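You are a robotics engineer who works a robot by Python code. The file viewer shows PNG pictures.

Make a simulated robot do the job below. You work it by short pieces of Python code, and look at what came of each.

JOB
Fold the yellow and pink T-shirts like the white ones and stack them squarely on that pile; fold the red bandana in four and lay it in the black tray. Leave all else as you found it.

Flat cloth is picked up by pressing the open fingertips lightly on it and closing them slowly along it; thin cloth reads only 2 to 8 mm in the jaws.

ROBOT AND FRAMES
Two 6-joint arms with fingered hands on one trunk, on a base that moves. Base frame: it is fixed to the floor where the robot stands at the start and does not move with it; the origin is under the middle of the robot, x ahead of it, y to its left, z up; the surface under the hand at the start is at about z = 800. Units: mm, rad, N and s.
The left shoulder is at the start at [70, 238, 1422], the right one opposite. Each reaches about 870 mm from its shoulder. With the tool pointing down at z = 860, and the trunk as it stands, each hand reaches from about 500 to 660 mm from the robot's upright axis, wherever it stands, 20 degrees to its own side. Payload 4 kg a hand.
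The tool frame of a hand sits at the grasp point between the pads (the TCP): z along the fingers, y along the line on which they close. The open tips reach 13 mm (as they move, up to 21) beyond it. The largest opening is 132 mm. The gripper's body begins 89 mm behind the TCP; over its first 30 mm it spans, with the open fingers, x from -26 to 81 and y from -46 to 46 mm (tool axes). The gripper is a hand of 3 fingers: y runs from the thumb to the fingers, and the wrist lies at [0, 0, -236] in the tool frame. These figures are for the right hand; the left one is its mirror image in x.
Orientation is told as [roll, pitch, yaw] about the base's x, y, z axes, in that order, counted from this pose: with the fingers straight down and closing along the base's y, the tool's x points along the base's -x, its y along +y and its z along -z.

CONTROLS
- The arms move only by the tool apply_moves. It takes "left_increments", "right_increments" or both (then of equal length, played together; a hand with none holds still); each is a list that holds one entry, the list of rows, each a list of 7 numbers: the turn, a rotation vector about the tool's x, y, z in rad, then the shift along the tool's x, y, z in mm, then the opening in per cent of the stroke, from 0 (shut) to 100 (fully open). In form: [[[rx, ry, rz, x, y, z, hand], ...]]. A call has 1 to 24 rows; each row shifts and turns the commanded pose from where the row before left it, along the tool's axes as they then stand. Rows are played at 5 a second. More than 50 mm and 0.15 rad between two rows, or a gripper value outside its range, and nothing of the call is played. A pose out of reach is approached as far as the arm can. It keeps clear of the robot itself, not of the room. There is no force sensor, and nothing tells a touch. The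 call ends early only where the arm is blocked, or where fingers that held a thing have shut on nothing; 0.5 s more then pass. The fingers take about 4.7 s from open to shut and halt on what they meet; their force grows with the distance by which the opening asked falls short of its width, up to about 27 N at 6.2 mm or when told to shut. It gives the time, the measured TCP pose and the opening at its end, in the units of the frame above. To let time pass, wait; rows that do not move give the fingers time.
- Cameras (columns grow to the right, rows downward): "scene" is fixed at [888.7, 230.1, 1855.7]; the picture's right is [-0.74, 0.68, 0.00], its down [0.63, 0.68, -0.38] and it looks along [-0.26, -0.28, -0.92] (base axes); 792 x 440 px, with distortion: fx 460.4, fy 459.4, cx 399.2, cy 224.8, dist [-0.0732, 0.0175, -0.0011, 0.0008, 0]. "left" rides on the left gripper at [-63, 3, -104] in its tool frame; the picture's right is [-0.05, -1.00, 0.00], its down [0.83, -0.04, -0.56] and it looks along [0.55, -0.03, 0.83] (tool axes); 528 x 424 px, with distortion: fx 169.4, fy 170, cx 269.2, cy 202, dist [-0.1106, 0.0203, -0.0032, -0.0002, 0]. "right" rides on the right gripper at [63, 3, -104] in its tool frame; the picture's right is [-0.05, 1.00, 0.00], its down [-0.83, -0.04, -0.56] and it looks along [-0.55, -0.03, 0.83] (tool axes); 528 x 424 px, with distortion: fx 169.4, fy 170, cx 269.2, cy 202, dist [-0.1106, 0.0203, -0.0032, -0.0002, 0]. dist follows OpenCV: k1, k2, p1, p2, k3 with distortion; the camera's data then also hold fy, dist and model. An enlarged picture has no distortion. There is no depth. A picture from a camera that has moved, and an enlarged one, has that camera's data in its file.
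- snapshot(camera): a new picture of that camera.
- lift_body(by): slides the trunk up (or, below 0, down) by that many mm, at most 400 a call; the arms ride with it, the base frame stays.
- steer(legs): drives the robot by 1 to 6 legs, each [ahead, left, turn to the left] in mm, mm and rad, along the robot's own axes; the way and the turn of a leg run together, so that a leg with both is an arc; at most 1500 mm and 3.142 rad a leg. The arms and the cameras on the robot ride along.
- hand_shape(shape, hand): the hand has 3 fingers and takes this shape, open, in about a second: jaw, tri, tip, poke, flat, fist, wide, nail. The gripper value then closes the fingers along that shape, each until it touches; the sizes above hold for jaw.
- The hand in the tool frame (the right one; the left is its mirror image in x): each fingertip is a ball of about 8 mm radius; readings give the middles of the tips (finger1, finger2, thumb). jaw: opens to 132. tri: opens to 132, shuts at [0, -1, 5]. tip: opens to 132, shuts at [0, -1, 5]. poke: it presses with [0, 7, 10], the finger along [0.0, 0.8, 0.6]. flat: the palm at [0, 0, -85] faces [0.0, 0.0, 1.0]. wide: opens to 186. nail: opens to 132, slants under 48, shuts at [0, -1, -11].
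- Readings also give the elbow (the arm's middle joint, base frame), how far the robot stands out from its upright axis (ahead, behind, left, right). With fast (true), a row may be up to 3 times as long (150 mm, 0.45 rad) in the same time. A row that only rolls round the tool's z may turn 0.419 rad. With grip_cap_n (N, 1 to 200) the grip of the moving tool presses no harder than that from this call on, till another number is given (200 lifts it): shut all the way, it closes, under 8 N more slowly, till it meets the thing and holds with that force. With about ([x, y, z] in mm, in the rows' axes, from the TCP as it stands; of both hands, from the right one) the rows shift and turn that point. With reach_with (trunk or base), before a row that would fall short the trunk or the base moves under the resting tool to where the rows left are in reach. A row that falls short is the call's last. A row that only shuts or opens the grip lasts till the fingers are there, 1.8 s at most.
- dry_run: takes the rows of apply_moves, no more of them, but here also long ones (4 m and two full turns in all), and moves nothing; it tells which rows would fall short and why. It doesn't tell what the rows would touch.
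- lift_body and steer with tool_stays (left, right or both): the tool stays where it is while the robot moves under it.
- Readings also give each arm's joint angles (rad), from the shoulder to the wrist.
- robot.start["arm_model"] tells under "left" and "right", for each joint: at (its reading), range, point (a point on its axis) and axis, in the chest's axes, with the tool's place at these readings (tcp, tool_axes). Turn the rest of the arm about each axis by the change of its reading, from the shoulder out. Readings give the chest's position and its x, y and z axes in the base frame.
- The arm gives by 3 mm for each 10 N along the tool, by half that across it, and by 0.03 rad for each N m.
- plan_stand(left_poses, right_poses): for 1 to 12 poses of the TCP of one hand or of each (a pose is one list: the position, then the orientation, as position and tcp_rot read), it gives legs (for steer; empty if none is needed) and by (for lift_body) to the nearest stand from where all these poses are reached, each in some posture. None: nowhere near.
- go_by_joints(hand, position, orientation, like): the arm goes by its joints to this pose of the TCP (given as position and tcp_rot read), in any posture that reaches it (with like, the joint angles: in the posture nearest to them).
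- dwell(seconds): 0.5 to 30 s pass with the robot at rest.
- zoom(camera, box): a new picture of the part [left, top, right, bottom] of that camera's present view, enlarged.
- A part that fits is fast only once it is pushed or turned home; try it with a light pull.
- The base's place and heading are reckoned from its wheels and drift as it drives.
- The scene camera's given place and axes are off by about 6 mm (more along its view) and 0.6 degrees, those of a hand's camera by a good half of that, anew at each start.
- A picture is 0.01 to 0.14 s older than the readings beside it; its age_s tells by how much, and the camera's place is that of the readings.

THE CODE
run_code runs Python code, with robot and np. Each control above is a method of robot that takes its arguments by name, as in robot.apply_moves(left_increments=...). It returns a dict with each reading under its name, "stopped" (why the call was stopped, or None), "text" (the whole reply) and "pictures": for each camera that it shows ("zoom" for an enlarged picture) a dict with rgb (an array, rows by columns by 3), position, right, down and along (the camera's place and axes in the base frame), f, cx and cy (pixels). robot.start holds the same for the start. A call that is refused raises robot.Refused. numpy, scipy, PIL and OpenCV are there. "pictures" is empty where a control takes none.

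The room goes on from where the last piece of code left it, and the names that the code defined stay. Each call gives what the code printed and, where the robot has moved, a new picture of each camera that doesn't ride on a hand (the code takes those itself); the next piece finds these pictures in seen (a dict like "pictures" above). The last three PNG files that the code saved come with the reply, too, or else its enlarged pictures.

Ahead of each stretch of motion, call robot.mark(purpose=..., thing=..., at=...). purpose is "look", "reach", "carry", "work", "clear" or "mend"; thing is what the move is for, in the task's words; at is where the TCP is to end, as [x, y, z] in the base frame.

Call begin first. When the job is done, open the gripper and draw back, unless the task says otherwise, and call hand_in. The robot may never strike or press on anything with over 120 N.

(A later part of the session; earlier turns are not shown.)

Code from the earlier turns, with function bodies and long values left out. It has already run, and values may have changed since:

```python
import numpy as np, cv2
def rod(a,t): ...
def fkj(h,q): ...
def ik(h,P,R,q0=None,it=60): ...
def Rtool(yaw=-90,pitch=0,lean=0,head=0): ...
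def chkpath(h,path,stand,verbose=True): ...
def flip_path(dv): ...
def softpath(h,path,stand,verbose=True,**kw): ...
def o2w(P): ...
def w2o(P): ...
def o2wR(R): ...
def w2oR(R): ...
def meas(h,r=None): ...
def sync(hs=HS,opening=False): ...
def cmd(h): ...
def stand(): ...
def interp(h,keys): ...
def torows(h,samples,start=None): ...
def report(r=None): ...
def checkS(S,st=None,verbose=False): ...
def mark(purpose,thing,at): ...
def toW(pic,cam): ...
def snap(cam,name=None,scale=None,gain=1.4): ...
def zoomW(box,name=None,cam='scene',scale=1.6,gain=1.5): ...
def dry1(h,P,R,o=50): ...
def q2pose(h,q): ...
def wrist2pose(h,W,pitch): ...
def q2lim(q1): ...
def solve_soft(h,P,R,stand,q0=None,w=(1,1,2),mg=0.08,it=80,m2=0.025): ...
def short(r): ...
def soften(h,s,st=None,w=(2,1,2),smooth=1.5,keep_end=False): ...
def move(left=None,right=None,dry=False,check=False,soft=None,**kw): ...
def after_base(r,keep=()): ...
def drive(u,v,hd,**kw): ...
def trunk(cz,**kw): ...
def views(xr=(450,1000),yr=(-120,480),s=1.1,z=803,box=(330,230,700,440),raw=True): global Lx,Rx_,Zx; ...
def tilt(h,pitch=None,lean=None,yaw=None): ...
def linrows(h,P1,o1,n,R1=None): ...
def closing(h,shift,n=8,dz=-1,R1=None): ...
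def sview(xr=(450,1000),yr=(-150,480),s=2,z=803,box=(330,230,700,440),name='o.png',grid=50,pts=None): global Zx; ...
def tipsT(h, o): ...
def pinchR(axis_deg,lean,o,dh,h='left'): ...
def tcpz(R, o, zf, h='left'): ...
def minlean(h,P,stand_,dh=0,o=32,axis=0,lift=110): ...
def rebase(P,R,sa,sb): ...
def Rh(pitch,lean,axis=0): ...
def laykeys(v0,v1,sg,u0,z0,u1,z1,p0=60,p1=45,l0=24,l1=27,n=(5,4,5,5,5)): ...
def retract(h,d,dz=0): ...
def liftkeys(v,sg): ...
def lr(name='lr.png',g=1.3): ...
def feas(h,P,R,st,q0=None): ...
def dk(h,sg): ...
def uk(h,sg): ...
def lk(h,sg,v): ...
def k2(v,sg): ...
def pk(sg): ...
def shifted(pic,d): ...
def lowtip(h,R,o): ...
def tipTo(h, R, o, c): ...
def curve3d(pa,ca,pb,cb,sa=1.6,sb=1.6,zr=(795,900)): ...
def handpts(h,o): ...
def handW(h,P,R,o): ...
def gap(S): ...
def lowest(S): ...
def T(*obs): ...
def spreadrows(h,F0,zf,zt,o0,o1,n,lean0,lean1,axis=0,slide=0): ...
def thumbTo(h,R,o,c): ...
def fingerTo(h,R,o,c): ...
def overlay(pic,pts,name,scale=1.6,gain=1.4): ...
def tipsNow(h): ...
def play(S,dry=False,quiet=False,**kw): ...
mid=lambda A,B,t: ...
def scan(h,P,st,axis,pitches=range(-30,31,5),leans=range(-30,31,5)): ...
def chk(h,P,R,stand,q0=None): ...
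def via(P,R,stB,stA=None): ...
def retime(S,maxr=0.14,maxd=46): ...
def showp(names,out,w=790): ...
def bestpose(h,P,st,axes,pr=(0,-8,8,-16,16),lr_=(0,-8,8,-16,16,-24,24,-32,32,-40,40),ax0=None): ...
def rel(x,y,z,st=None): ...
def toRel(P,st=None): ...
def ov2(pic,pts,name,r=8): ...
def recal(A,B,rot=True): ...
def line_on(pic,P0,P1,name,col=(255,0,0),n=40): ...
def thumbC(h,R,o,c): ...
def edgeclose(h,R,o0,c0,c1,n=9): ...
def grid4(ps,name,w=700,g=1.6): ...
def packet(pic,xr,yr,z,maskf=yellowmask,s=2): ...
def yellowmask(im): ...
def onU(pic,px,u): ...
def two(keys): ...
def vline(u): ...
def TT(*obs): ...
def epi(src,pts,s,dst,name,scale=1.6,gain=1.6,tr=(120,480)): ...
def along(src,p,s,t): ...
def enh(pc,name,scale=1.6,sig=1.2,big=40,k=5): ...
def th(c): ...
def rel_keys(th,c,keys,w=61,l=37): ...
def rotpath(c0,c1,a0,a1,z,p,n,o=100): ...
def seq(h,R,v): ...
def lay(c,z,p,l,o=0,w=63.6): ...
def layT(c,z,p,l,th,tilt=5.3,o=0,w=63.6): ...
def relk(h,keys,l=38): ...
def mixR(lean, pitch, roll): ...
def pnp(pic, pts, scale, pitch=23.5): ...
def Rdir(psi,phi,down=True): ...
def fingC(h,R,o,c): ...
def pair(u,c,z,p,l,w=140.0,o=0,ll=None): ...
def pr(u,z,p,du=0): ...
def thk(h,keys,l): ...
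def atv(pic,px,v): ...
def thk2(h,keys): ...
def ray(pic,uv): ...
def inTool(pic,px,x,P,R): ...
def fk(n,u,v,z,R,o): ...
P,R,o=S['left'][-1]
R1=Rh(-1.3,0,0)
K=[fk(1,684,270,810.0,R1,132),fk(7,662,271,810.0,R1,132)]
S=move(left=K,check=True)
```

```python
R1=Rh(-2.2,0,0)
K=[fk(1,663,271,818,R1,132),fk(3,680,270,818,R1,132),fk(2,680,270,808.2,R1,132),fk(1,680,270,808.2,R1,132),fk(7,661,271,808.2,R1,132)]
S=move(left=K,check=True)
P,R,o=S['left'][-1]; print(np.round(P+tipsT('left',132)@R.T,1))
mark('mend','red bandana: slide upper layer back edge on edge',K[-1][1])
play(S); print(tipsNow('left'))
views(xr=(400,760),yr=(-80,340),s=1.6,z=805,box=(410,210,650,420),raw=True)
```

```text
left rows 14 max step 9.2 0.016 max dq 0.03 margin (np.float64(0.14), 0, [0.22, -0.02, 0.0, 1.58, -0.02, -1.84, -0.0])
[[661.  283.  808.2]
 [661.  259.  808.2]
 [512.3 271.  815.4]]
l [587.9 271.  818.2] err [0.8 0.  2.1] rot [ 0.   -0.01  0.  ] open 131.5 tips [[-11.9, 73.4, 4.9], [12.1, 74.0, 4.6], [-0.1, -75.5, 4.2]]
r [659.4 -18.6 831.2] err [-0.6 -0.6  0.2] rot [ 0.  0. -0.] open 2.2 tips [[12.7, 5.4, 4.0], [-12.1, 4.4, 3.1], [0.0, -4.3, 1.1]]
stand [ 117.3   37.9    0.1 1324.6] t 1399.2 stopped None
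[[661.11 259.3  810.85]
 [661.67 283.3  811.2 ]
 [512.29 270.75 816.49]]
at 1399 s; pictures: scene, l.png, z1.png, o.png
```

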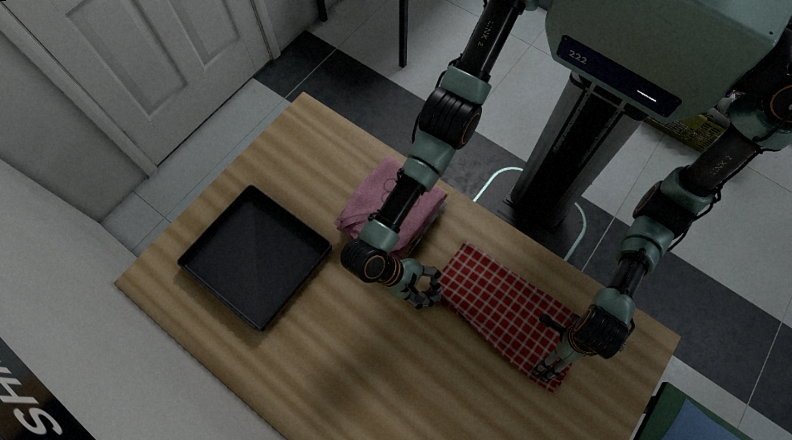

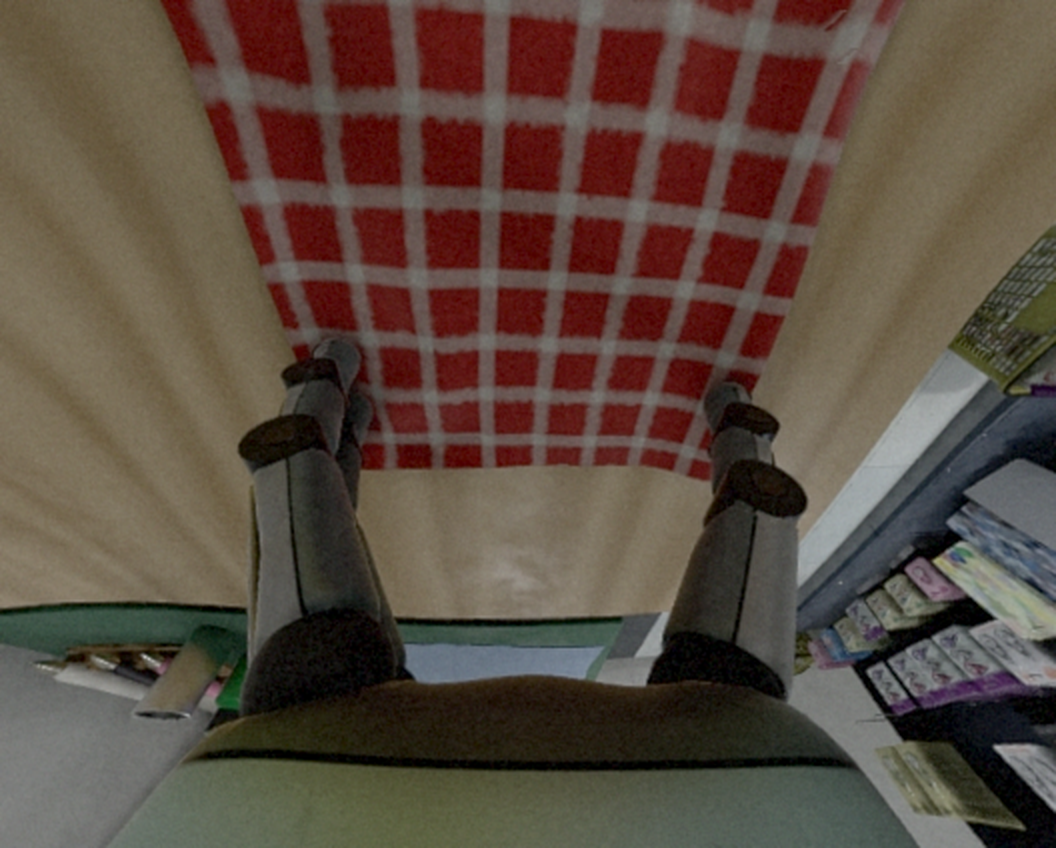

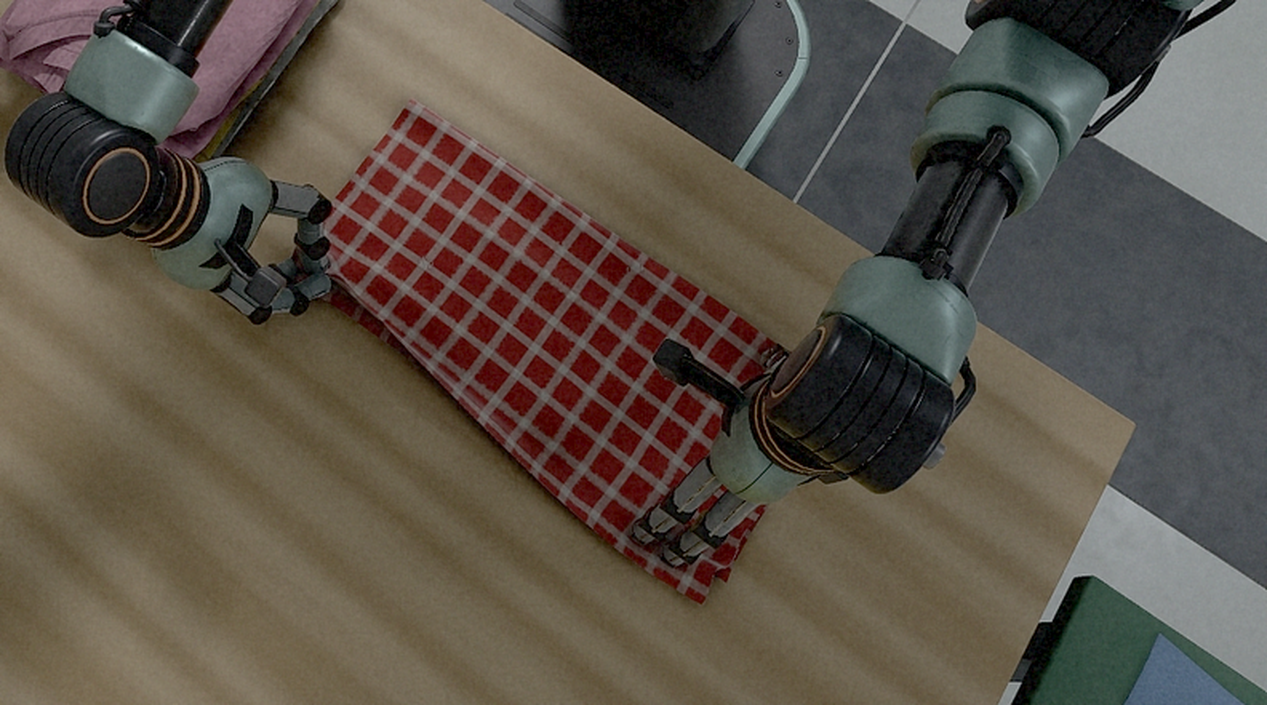

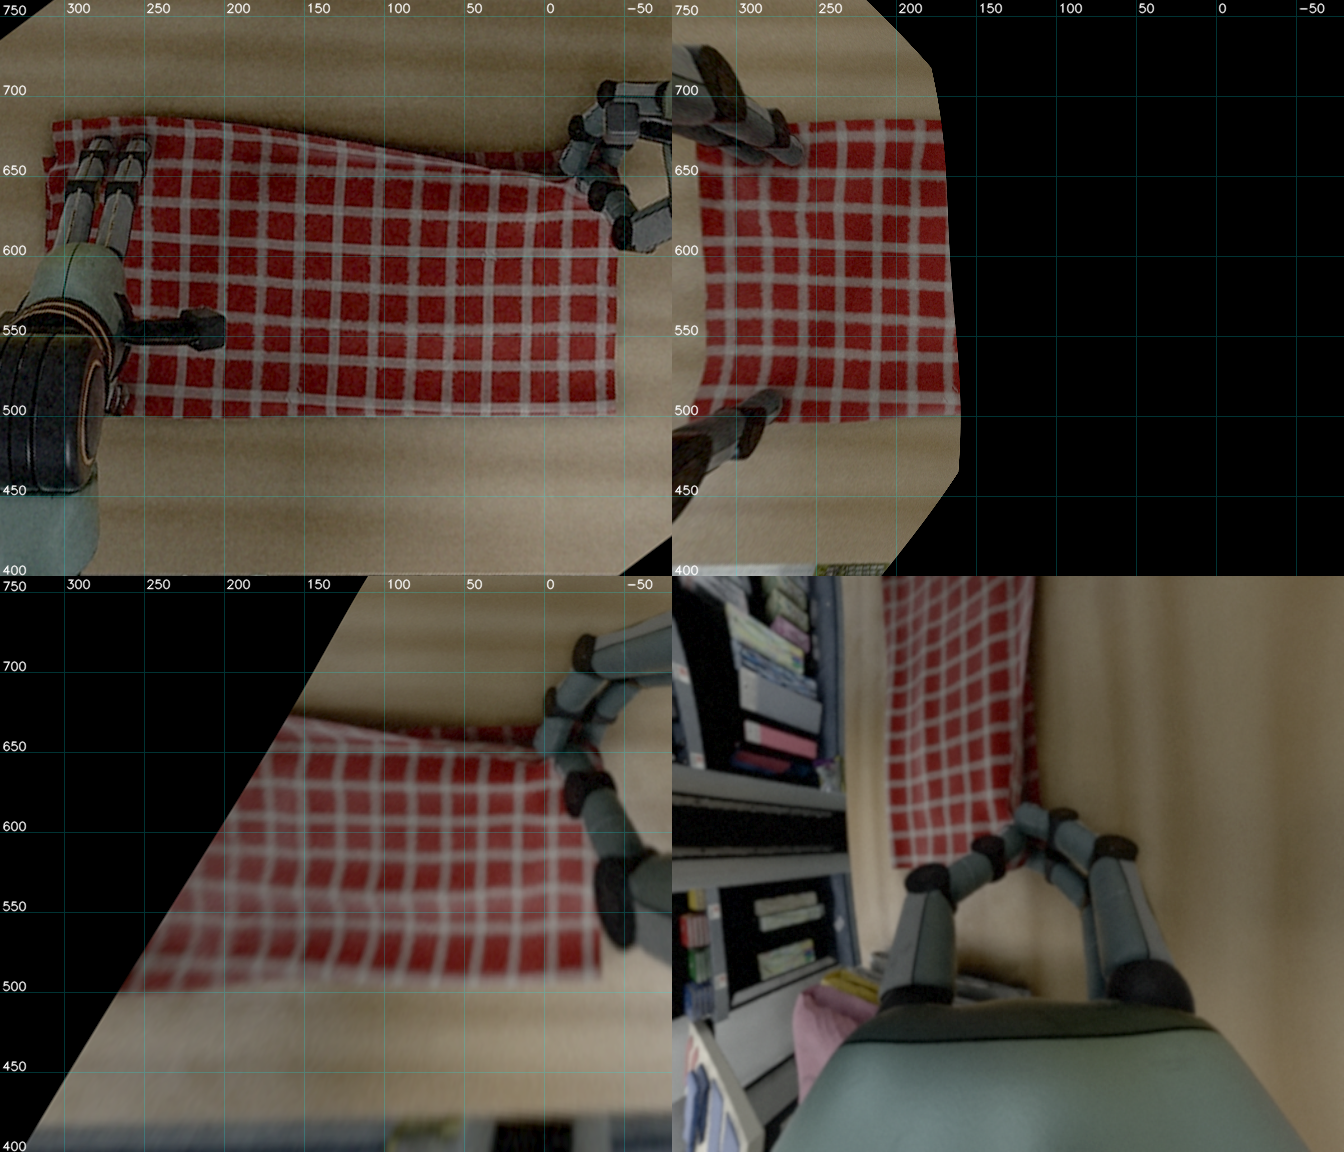

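```python
st=stand()
for v in (180,200,220):
    print(v,[(ax,int(feas('left',(590,v,818),Rh(0.5,0,ax),st))) for ax in (90,60,30,0,-45,-90)], np.round(chk('left',np.array([590,v,818.]),Rh(0.5,0,90),st)[2],2))
for s2 in ([117,0,0,1324.6],[60,0,0,1324.6],[30,20,0,1324.6]):
    print(s2,[(ax,int(feas('left',(590,180,818),Rh(0.5,0,ax),s2))) for ax in (90,60,30,0)], np.round(chk('left',np.array([590,180,818.]),Rh(0.5,0,90),s2)[2],2))
KR=[(2,np.array([665,-18,828.]),Rh(-24,30,0),0),(3,np.array([668,-18,829.]),Rh(-22,30,0),13/1.32),(4,np.array([698,-20,826.]),Rh(-10,27,0),18/1.32),(4,np.array([700,-35,870.]),Rh(0,30,0),30/1.32)]
S=move(right=KR,soft=True,check=True); print(lowest(S))
print([np.round(P+tipsT('right',o*1.32)@R.T)[[1,2]].astype(int).tolist() for P,R,o in S['right']])
```

```text
180 [(90, 0), (60, 0), (30, 0), (0, 0), (-45, 0), (-90, 0)] [ 1.34 -0.12  9.    0.96  2.58  0.26  1.43]
200 [(90, 0), (60, 0), (30, 0), (0, 0), (-45, 0), (-90, 0)] [ 1.34 -0.06  9.    0.95  2.63  0.25  1.43]
220 [(90, 0), (60, 0), (30, 0), (0, 0), (-45, 0), (-90, 0)] [ 1.34 -0.01  9.    0.93  2.68  0.24  1.44]
[117, 0, 0, 1324.6] [(90, 0), (60, 0), (30, 0), (0, 0)] [ 1.34 -0.01  9.    0.93  2.68  0.24  1.43]
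[60, 0, 0, 1324.6] [(90, 1), (60, 1), (30, 1), (0, 1)] [1.53 0.03 9.   1.19 2.72 0.3  1.4 ]
[30, 20, 0, 1324.6] [(90, 1), (60, 1), (30, 1), (0, 1)] [1.64 0.02 9.   1.11 2.71 0.36 1.36]
right rows 13 max step 15.7 0.063 max dq 0.16 margin (np.float64(0.07), 1, [0.93, -0.1, 0.0, 0.27, 0.5, -1.54, 0.11])
{'right': [807, 806, 807, 807, 806, 806, 805, 805, 805, 812, 827, 842, 852]}
[[[666, -26, 816], [653, -16, 830]], [[668, -26, 815], [656, -16, 828]], [[672, -26, 815], [655, -16, 829]], [[675, -26, 814], [654, -16, 831]], [[678, -26, 814], [653, -16, 832]], [[684, -26, 814], [658, -16, 831]], [[696, -27, 813], [667, -17, 829]], [[707, -28, 813], [676, -18, 827]], [[713, -28, 813], [680, -18, 826]], [[716, -31, 820], [679, -21, 831]], [[719, -35, 835], [679, -26, 845]], [[721, -40, 850], [678, -30, 859]], [[723, -43, 860], [676, -33, 867]]]
at 1399 s; pictures: none, as the robot has not moved
```

```python
KR=[(2,np.array([665,-18,828.]),Rh(-23,30,0),0),(3,np.array([668,-18,829.]),Rh(-21,30,0),13/1.32),(4,np.array([696,-20,826.]),Rh(-8,28,0),18/1.32),(4,np.array([694,-40,875.]),Rh(4,32,0),30/1.32),(6,np.array([610,-70,960.]),Rh(30,42,0),40/1.32)]
P0,R0=cmd('left')
KL=[(3,P0+np.array([2,0,25.]),Rh(0,-2,0),100),(16,np.array([655,228,862.]),Rh(1,-4,90),100)]
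S=move(left=KL,right=KR,soft=True,check=True); print(lowest(S),gap(S))
mark('clear','red bandana: half fold',KR[-1][1])
play(S)
views(xr=(400,760),yr=(-80,340),s=1.6,z=805,box=(410,210,650,420),raw=True)
```

```text
left rows 19 max step 10.7 0.148 max dq 0.15 margin (np.float64(0.03), 16, [0.35, -0.13, 0.0, 1.5, -0.13, -1.79, 1.47])
right rows 19 max step 26.3 0.101 max dq 0.17 margin (np.float64(0.11), 11, [0.53, -0.09, 0.0, 1.12, 0.46, -1.61, 0.07])
{'left': [808, 820, 828, 830, 832, 834, 836, 838, 839, 840, 842, 843, 844, 845, 845, 846, 847, 848, 849], 'right': [807, 806, 807, 807, 806, 806, 805, 805, 806, 811, 825, 842, 858, 874, 889, 904, 918, 929, 935]} [217, 217, 218, 217, 215, 210, 205, 200, 194, 193, 197, 207, 214, 203, 195, 191, 192, 197, 201]
l [655.3 227.1 863.3] err [ 0.3 -0.9  1.3] rot [ 0. -0. -0.] open 131.5 tips [[-11.9, 73.4, 4.9], [12.1, 74.0, 4.6], [-0.1, -75.5, 4.2]]
r [609.7 -71.4 959.5] err [-0.3 -1.4 -0.5] rot [ 0.01  0.   -0.  ] open 38.3 tips [[11.5, 28.1, 6.1], [-12.0, 28.4, 6.3], [0.2, -29.0, 4.0]]
stand [ 117.3   37.9    0.1 1324.6] t 1404.3 stopped None
at 1404 s; pictures: scene, l.png, z1.png, o.png
```

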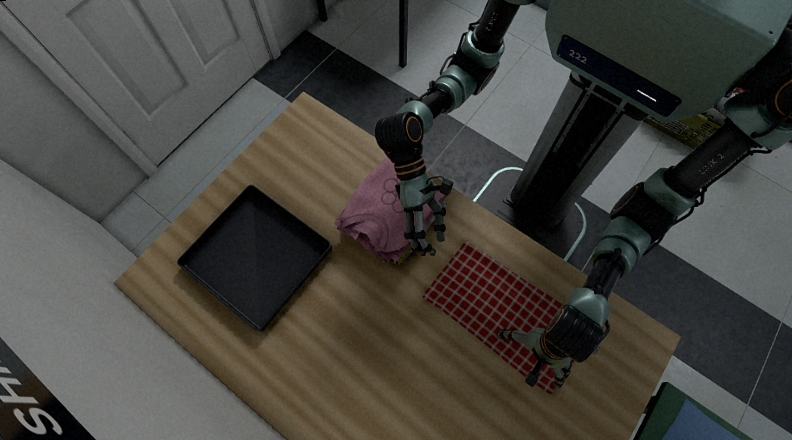

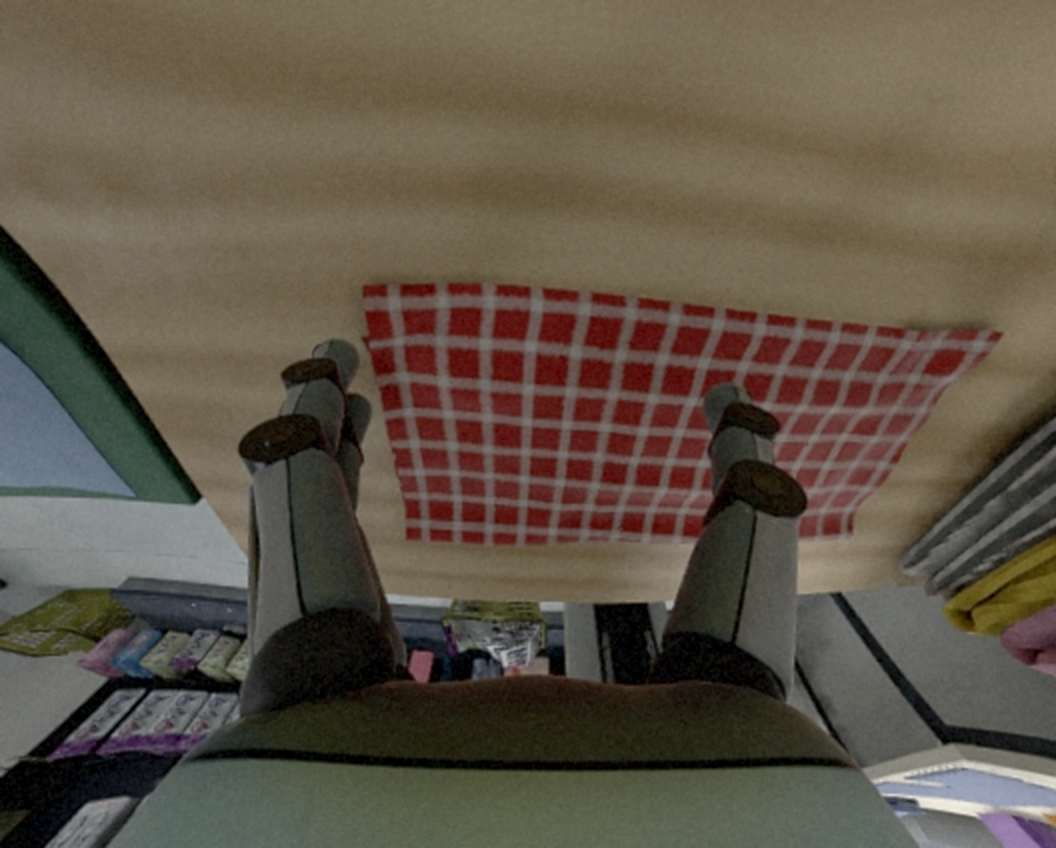

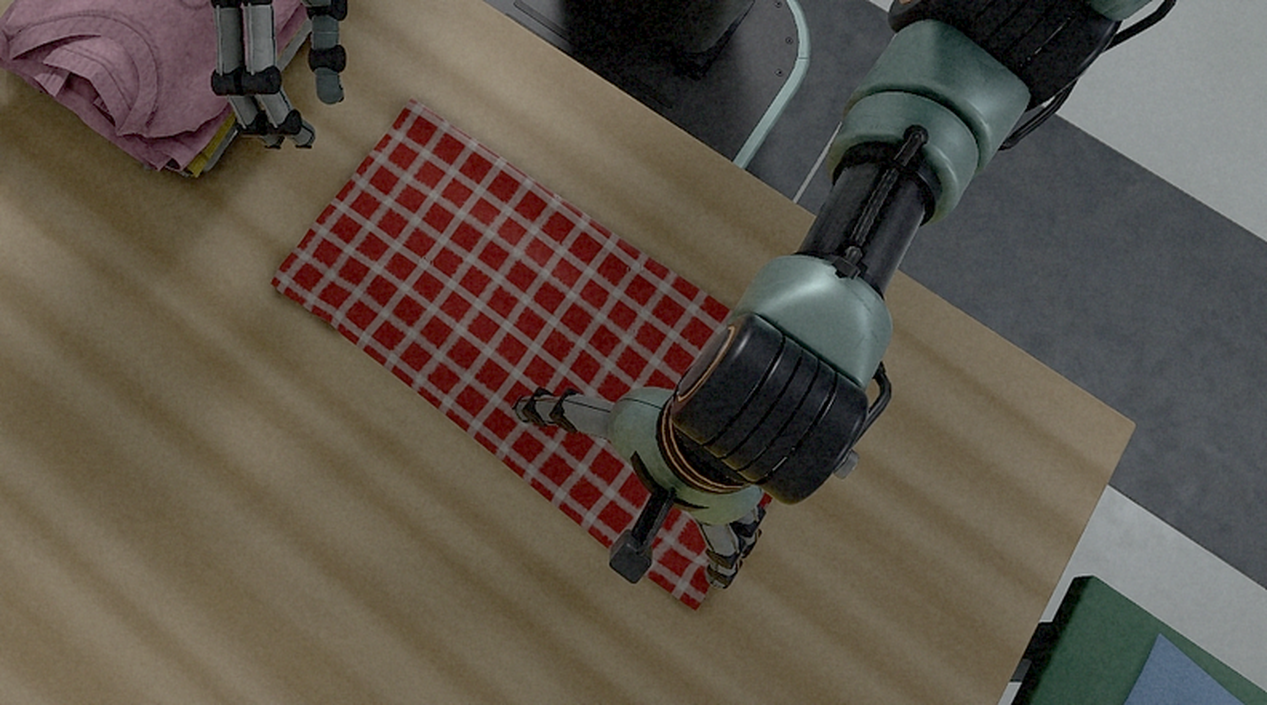

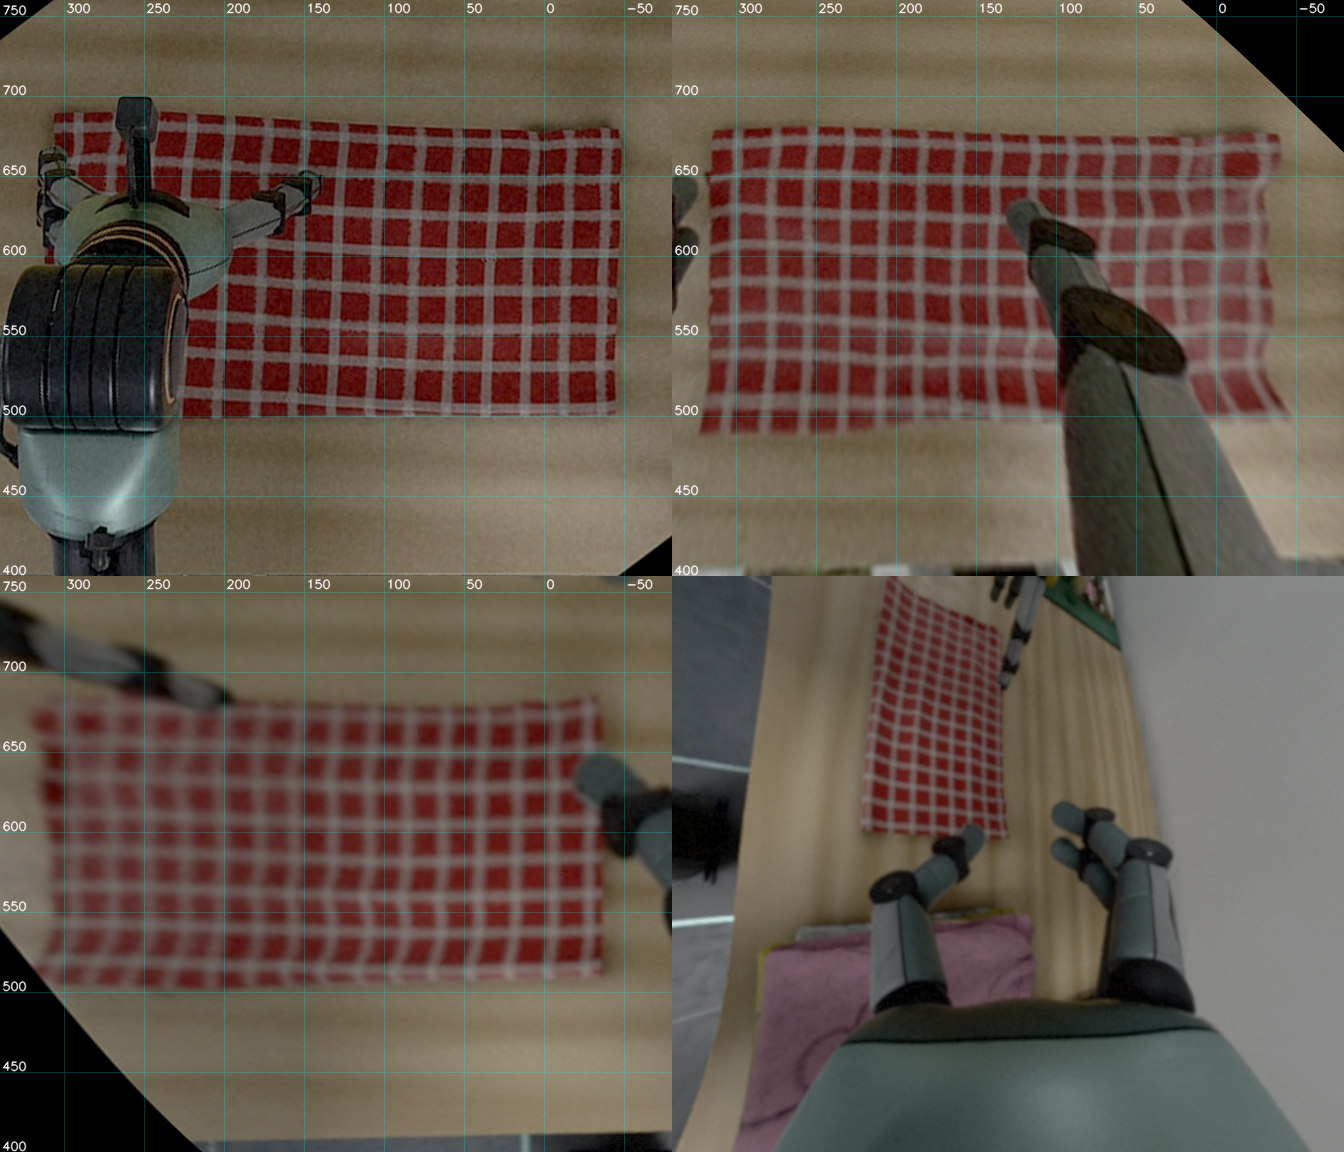

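```python
mark('reach','red bandana: turn strip for second fold',(590,180,818))
drive(47,-12,0)
R1=Rh(0.6,0,90)
def tipz(h,R,o,z): return z-(tipsT(h,o)@R.T)[:,2].mean()
o=100
z=tipz('left',R1,o,812.3)
P0=cmd('left')[0]; print(P0,z)
K=[(5,np.array([590,180,z+10]),R1,o/1.32),(3,np.array([590,180,z]),R1,o/1.32)]
S=move(left=K,soft=True,check=True); print(lowest(S)); play(S); print(tipsNow('left'))
Z0=zoomW((410,210,650,420))
mark('work','red bandana: turn strip for second fold',(590,180,z))
S={'left':rotpath((590,180),(590,180),90,70,z,0.6,6,o/1.32)}; checkS(S); play(S); print(tipsNow('left'))
views(xr=(330,760),yr=(-100,380),s=1.4,z=805,box=(410,200,660,420),raw=True)
```

```text
l [585.2 176.5 863.5] err [0. 0. 0.] rot [0. 0. 0.] open 131.5 tips [[-11.9, 73.4, 4.9], [12.1, 74.0, 4.6], [-0.1, -75.5, 4.2]]
r [ 539.2 -122.   959.3] err [0. 0. 0.] rot [0. 0. 0.] open 38.3 tips [[11.5, 28.1, 6.1], [-12.0, 28.4, 6.3], [0.2, -29.0, 4.0]]
stand [  46.6  -12.4   -0.  1324.6] t 1406.0 stopped None
[585.22 176.5  863.5 ] 816.6983404645789
left rows 8 max step 9.3 0.014 max dq 0.05 margin (np.float64(0.04), 0, [0.39, -0.13, 0.0, 1.44, -0.13, -1.79, 1.58])
{'left': [845, 837, 828, 819, 813, 809, 805, 803]}
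l [589.7 180.1 816.7] err [-0.3  0.1  0. ] rot [-0.   -0.   -0.01] open 96.9 tips [[-11.2, 58.1, 5.2], [12.0, 57.3, 5.3], [-0.8, -58.9, 4.0]]
r [ 539.  -121.8  959.6] err [-0.1  0.2  0.3] rot [0. 0. 0.] open 38.3 tips [[11.5, 28.1, 6.1], [-12.0, 28.4, 6.3], [0.2, -29.0, 4.0]]
stand [  46.7  -12.3   -0.  1324.6] t 1408.3 stopped None
[[601.14 238.17 812.06]
 [577.94 237.48 811.88]
 [590.21 121.21 812.17]]
left rows 6 max step 0.0 0.074 max dq 0.07 margin (np.float64(0.07), 5, [0.42, -0.11, 0.0, 1.27, -0.11, -1.68, 1.25])
l [590.  180.1 816.9] err [-0.   0.1  0.2] rot [-0.  0.  0.] open 96.9 tips [[-11.2, 58.1, 5.2], [12.0, 57.3, 5.3], [-0.8, -58.9, 4.0]]
r [ 538.9 -121.7  959.6] err [-0.2  0.3  0.3] rot [0. 0. 0.] open 38.3 tips [[11.5, 28.1, 6.1], [-12.0, 28.4, 6.3], [0.2, -29.0, 4.0]]
stand [  46.7  -12.3   -0.  1324.6] t 1409.8 stopped None
[[620.25 230.99 812.2 ]
 [598.16 238.12 812.14]
 [570.73 124.47 812.37]]
at 1410 s; pictures: scene, l.png, z1.png, o.png
```

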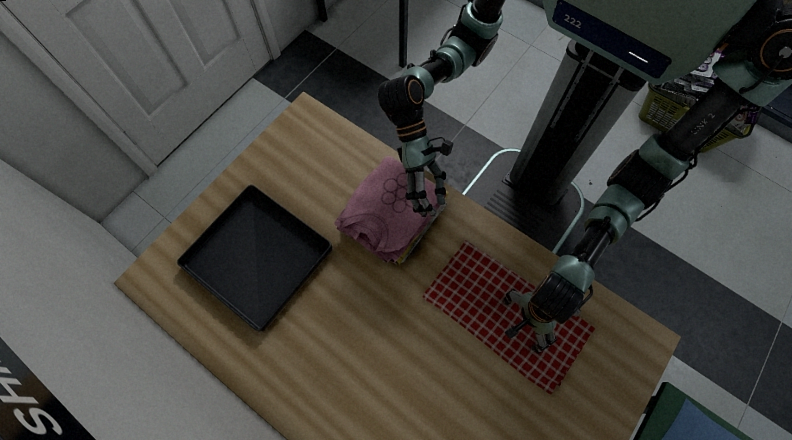

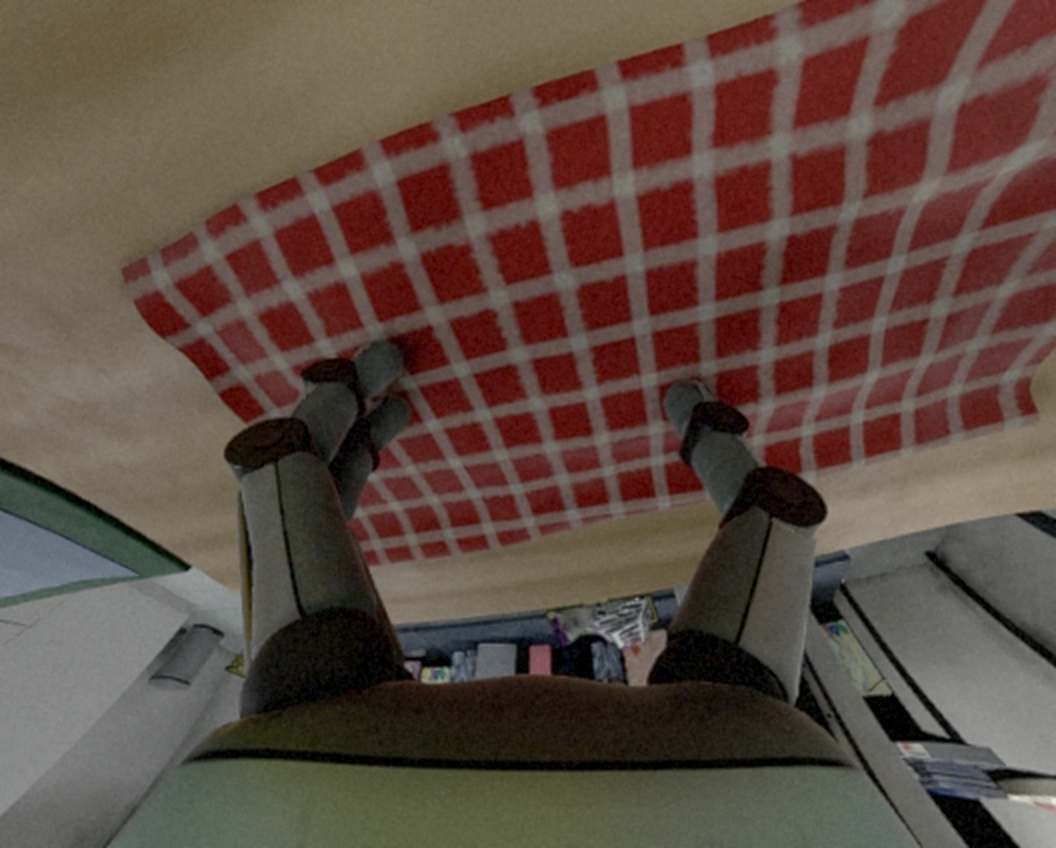

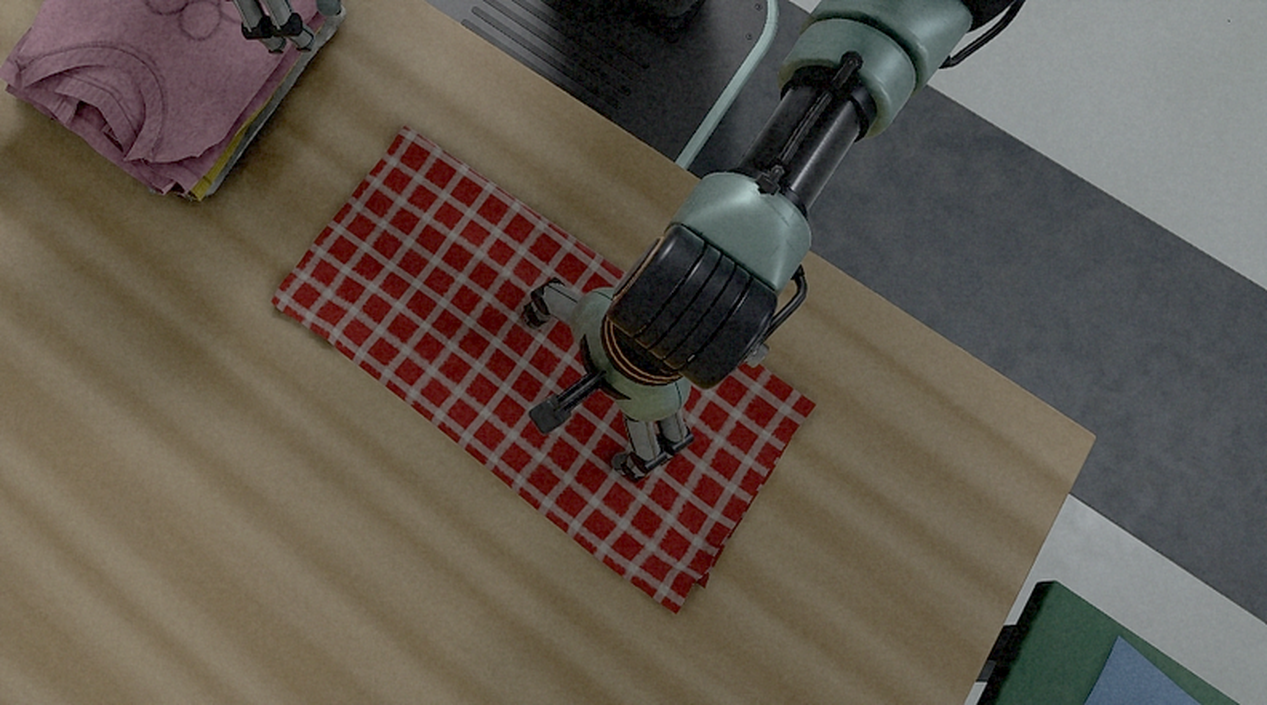

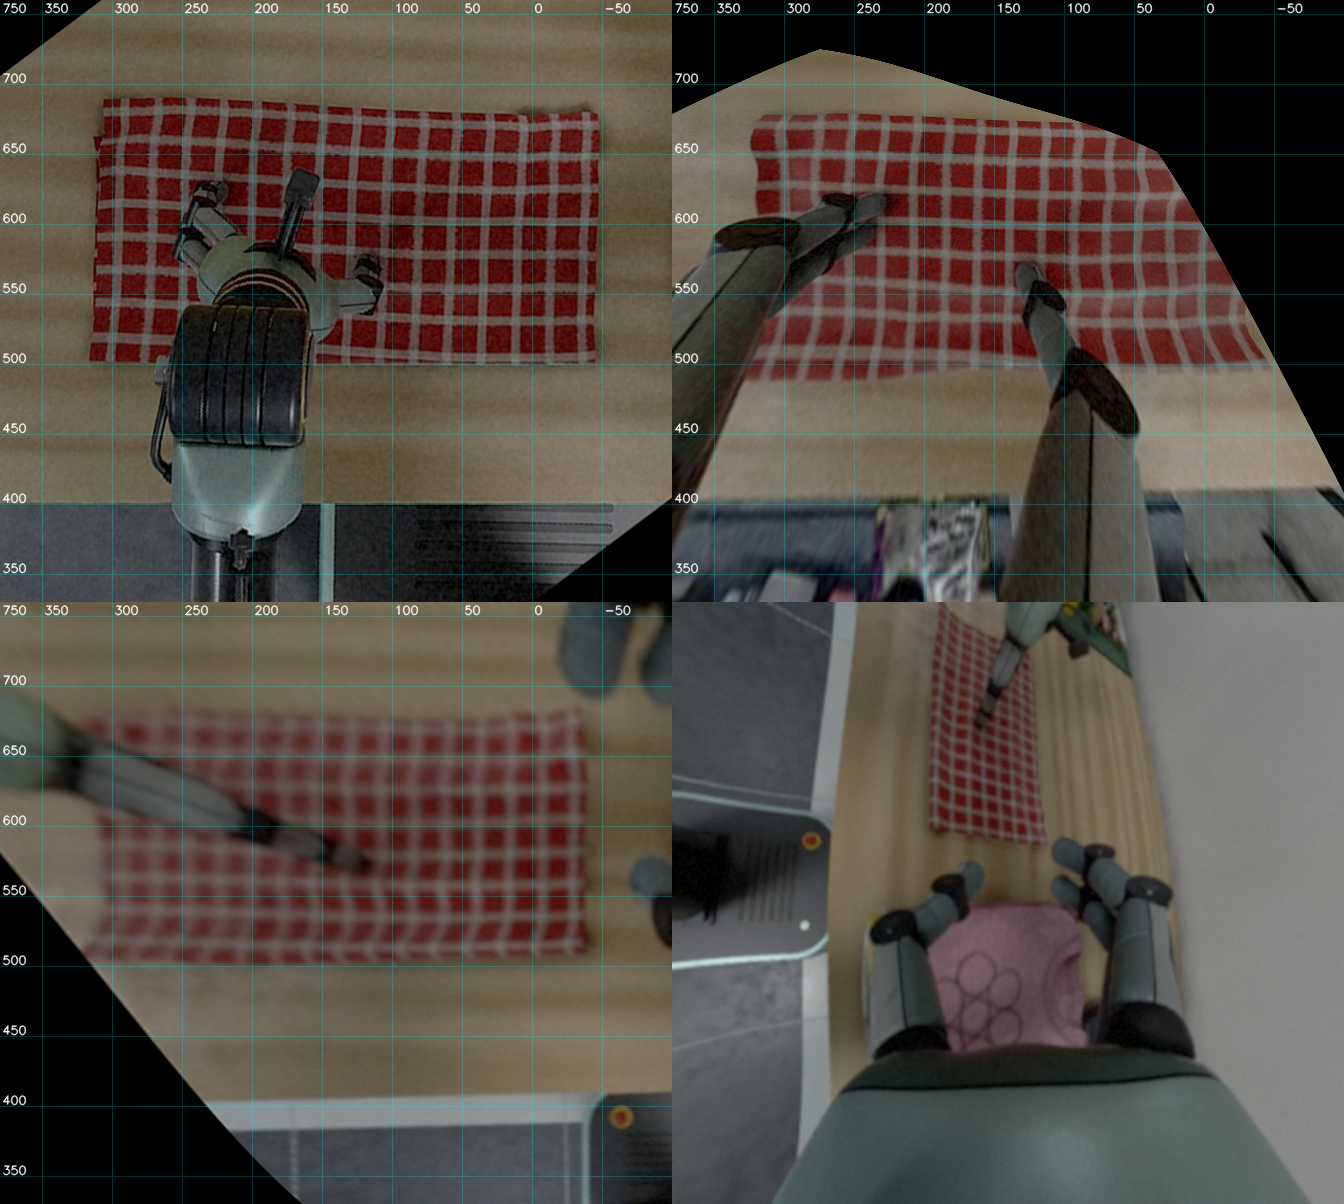

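```python
z=tipz('left',Rh(0.6,0,70),100,810.7)
S={'left':[(np.array([590,180,z]),Rh(0.6,0,70),100/1.32)]*2+rotpath((590,180),(590,180),70,55,z,0.6,6,100/1.32)}; play(S); print(tipsNow('left'))
views(xr=(330,760),yr=(-100,380),s=1.4,z=805,box=(410,200,660,420),raw=True)
```

```text
l [590.1 179.9 815.6] err [ 0.1 -0.1  0.5] rot [ 0. -0. -0.] open 96.9 tips [[-11.2, 58.1, 5.2], [12.0, 57.3, 5.3], [-0.8, -58.9, 4.0]]
r [ 539.  -121.8  959.6] err [-0.1  0.2  0.3] rot [0. 0. 0.] open 38.3 tips [[11.5, 28.1, 6.1], [-12.0, 28.4, 6.3], [0.2, -29.0, 4.0]]
stand [  46.7  -12.3   -0.  1324.6] t 1411.9 stopped None
[[632.78 220.96 811.12]
 [613.35 233.67 810.96]
 [556.91 131.28 810.9 ]]
at 1412 s; pictures: scene, l.png, z1.png, o.png
```

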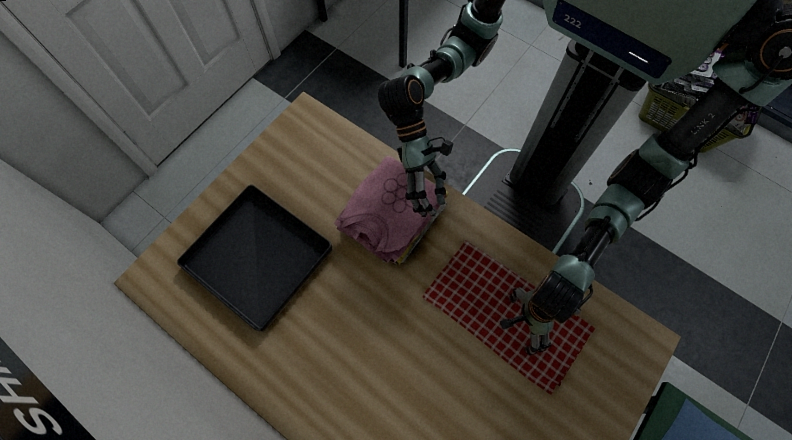

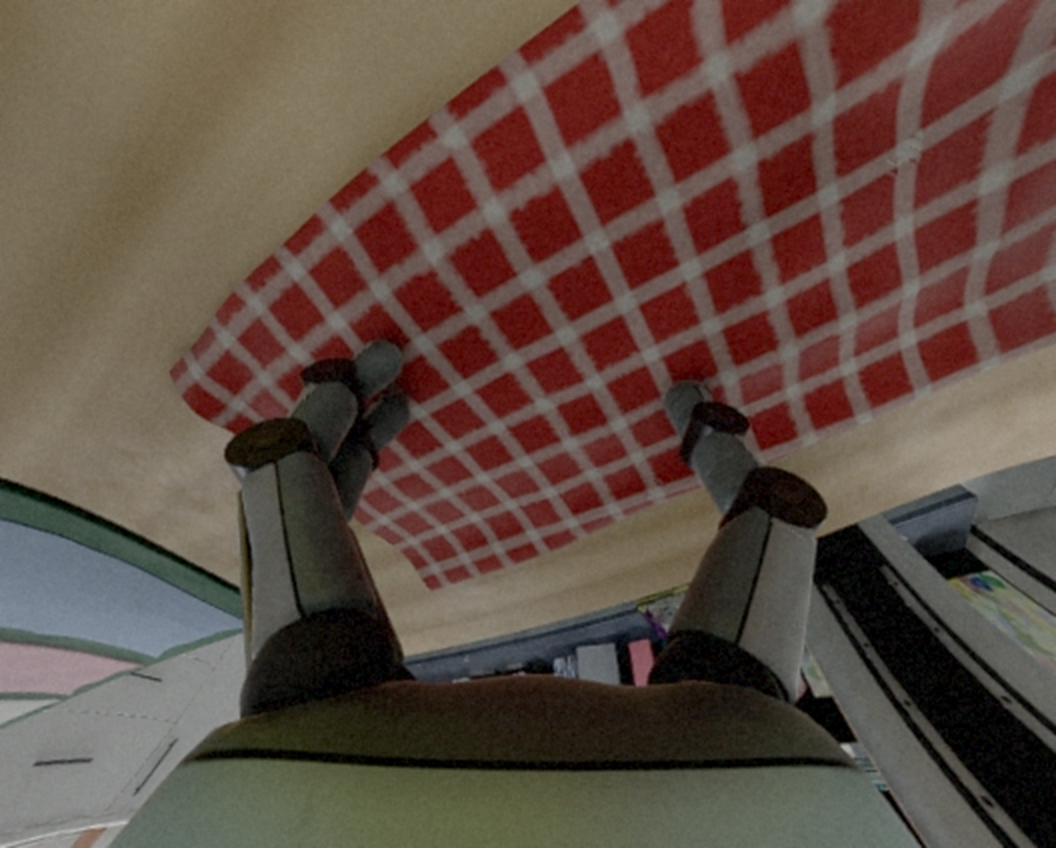

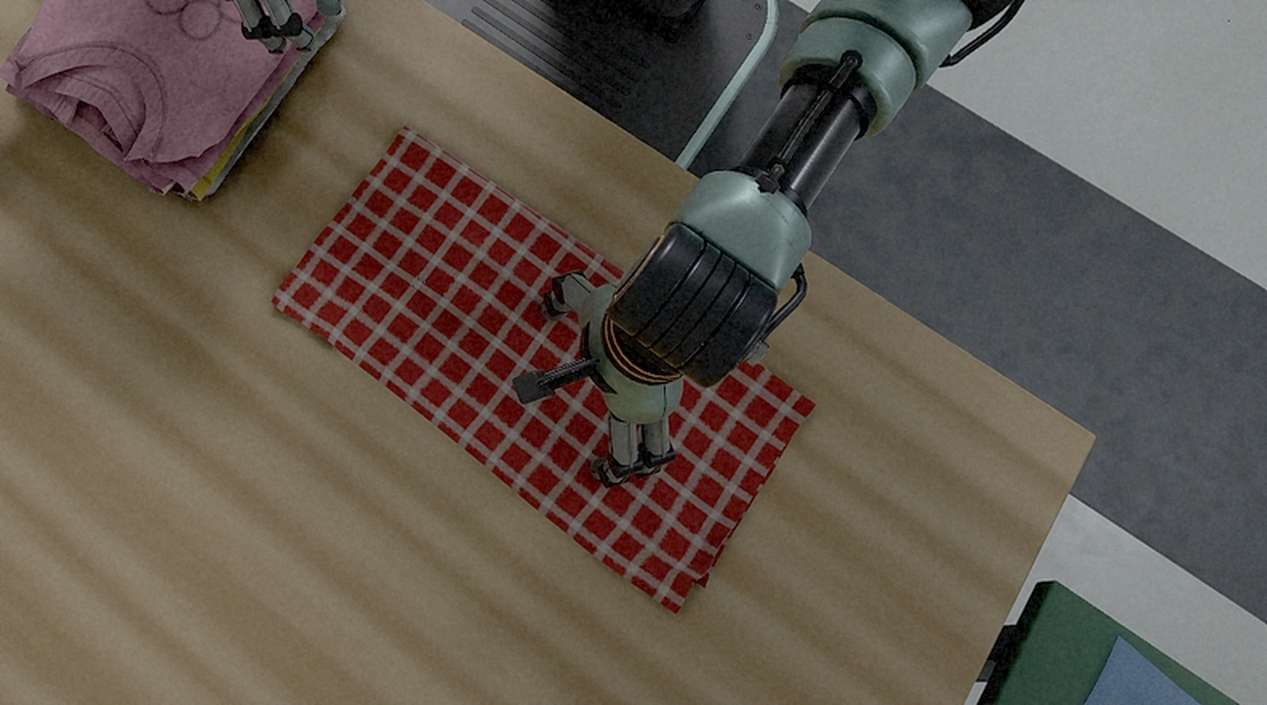

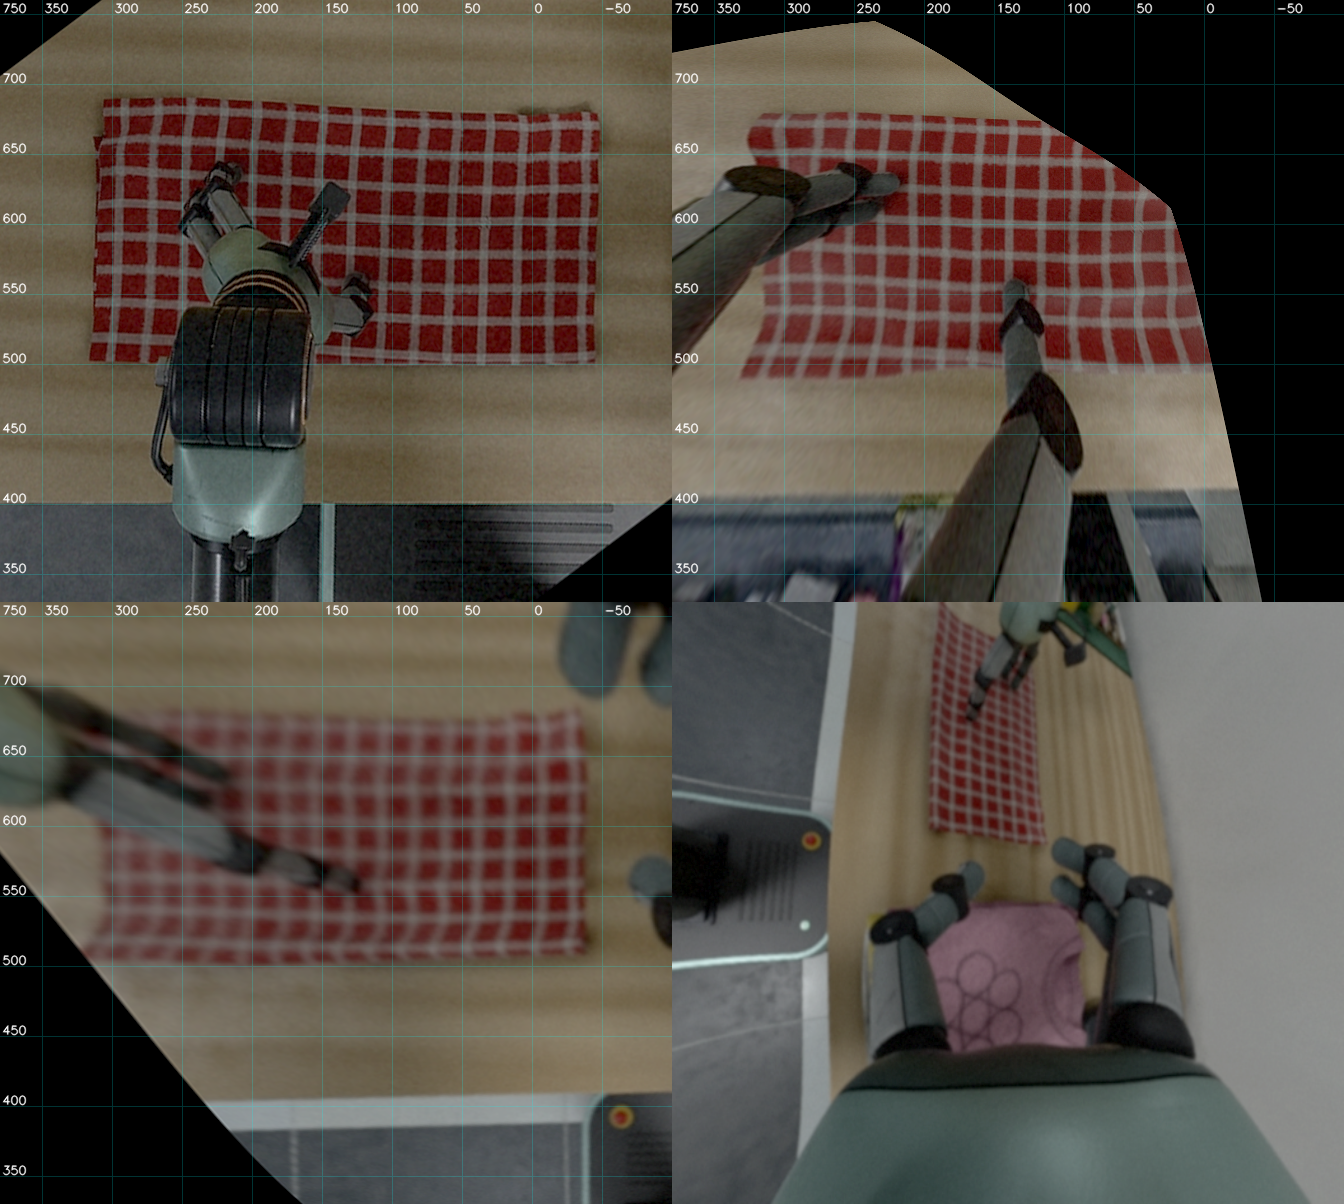

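```python
z=tipz('left',Rh(0.6,0,55),100,808.3)
S={'left':[(np.array([590,180,z]),Rh(0.6,0,55),100/1.32)]*2+rotpath((590,180),(590,180),55,40,z,0.6,6,100/1.32)}; play(S); print(tipsNow('left'))
views(xr=(330,760),yr=(-100,380),s=1.4,z=805,box=(410,200,660,420),raw=True)
```

```text
l [590.1 179.7 813.7] err [ 0.1 -0.3  1. ] rot [-0. -0. -0.] open 96.9 tips [[-11.2, 58.1, 5.2], [12.0, 57.3, 5.3], [-0.8, -58.9, 4.0]]
r [ 539.1 -122.1  959.5] err [-0.1 -0.1  0.2] rot [0. 0. 0.] open 38.3 tips [[11.5, 28.1, 6.1], [-12.0, 28.4, 6.3], [0.2, -29.0, 4.0]]
stand [  46.7  -12.3   -0.  1324.6] t 1413.9 stopped None
[[641.85 208.41 809.05]
 [626.34 225.68 808.89]
 [545.48 141.25 809.17]]
at 1414 s; pictures: scene, l.png, z1.png, o.png
```

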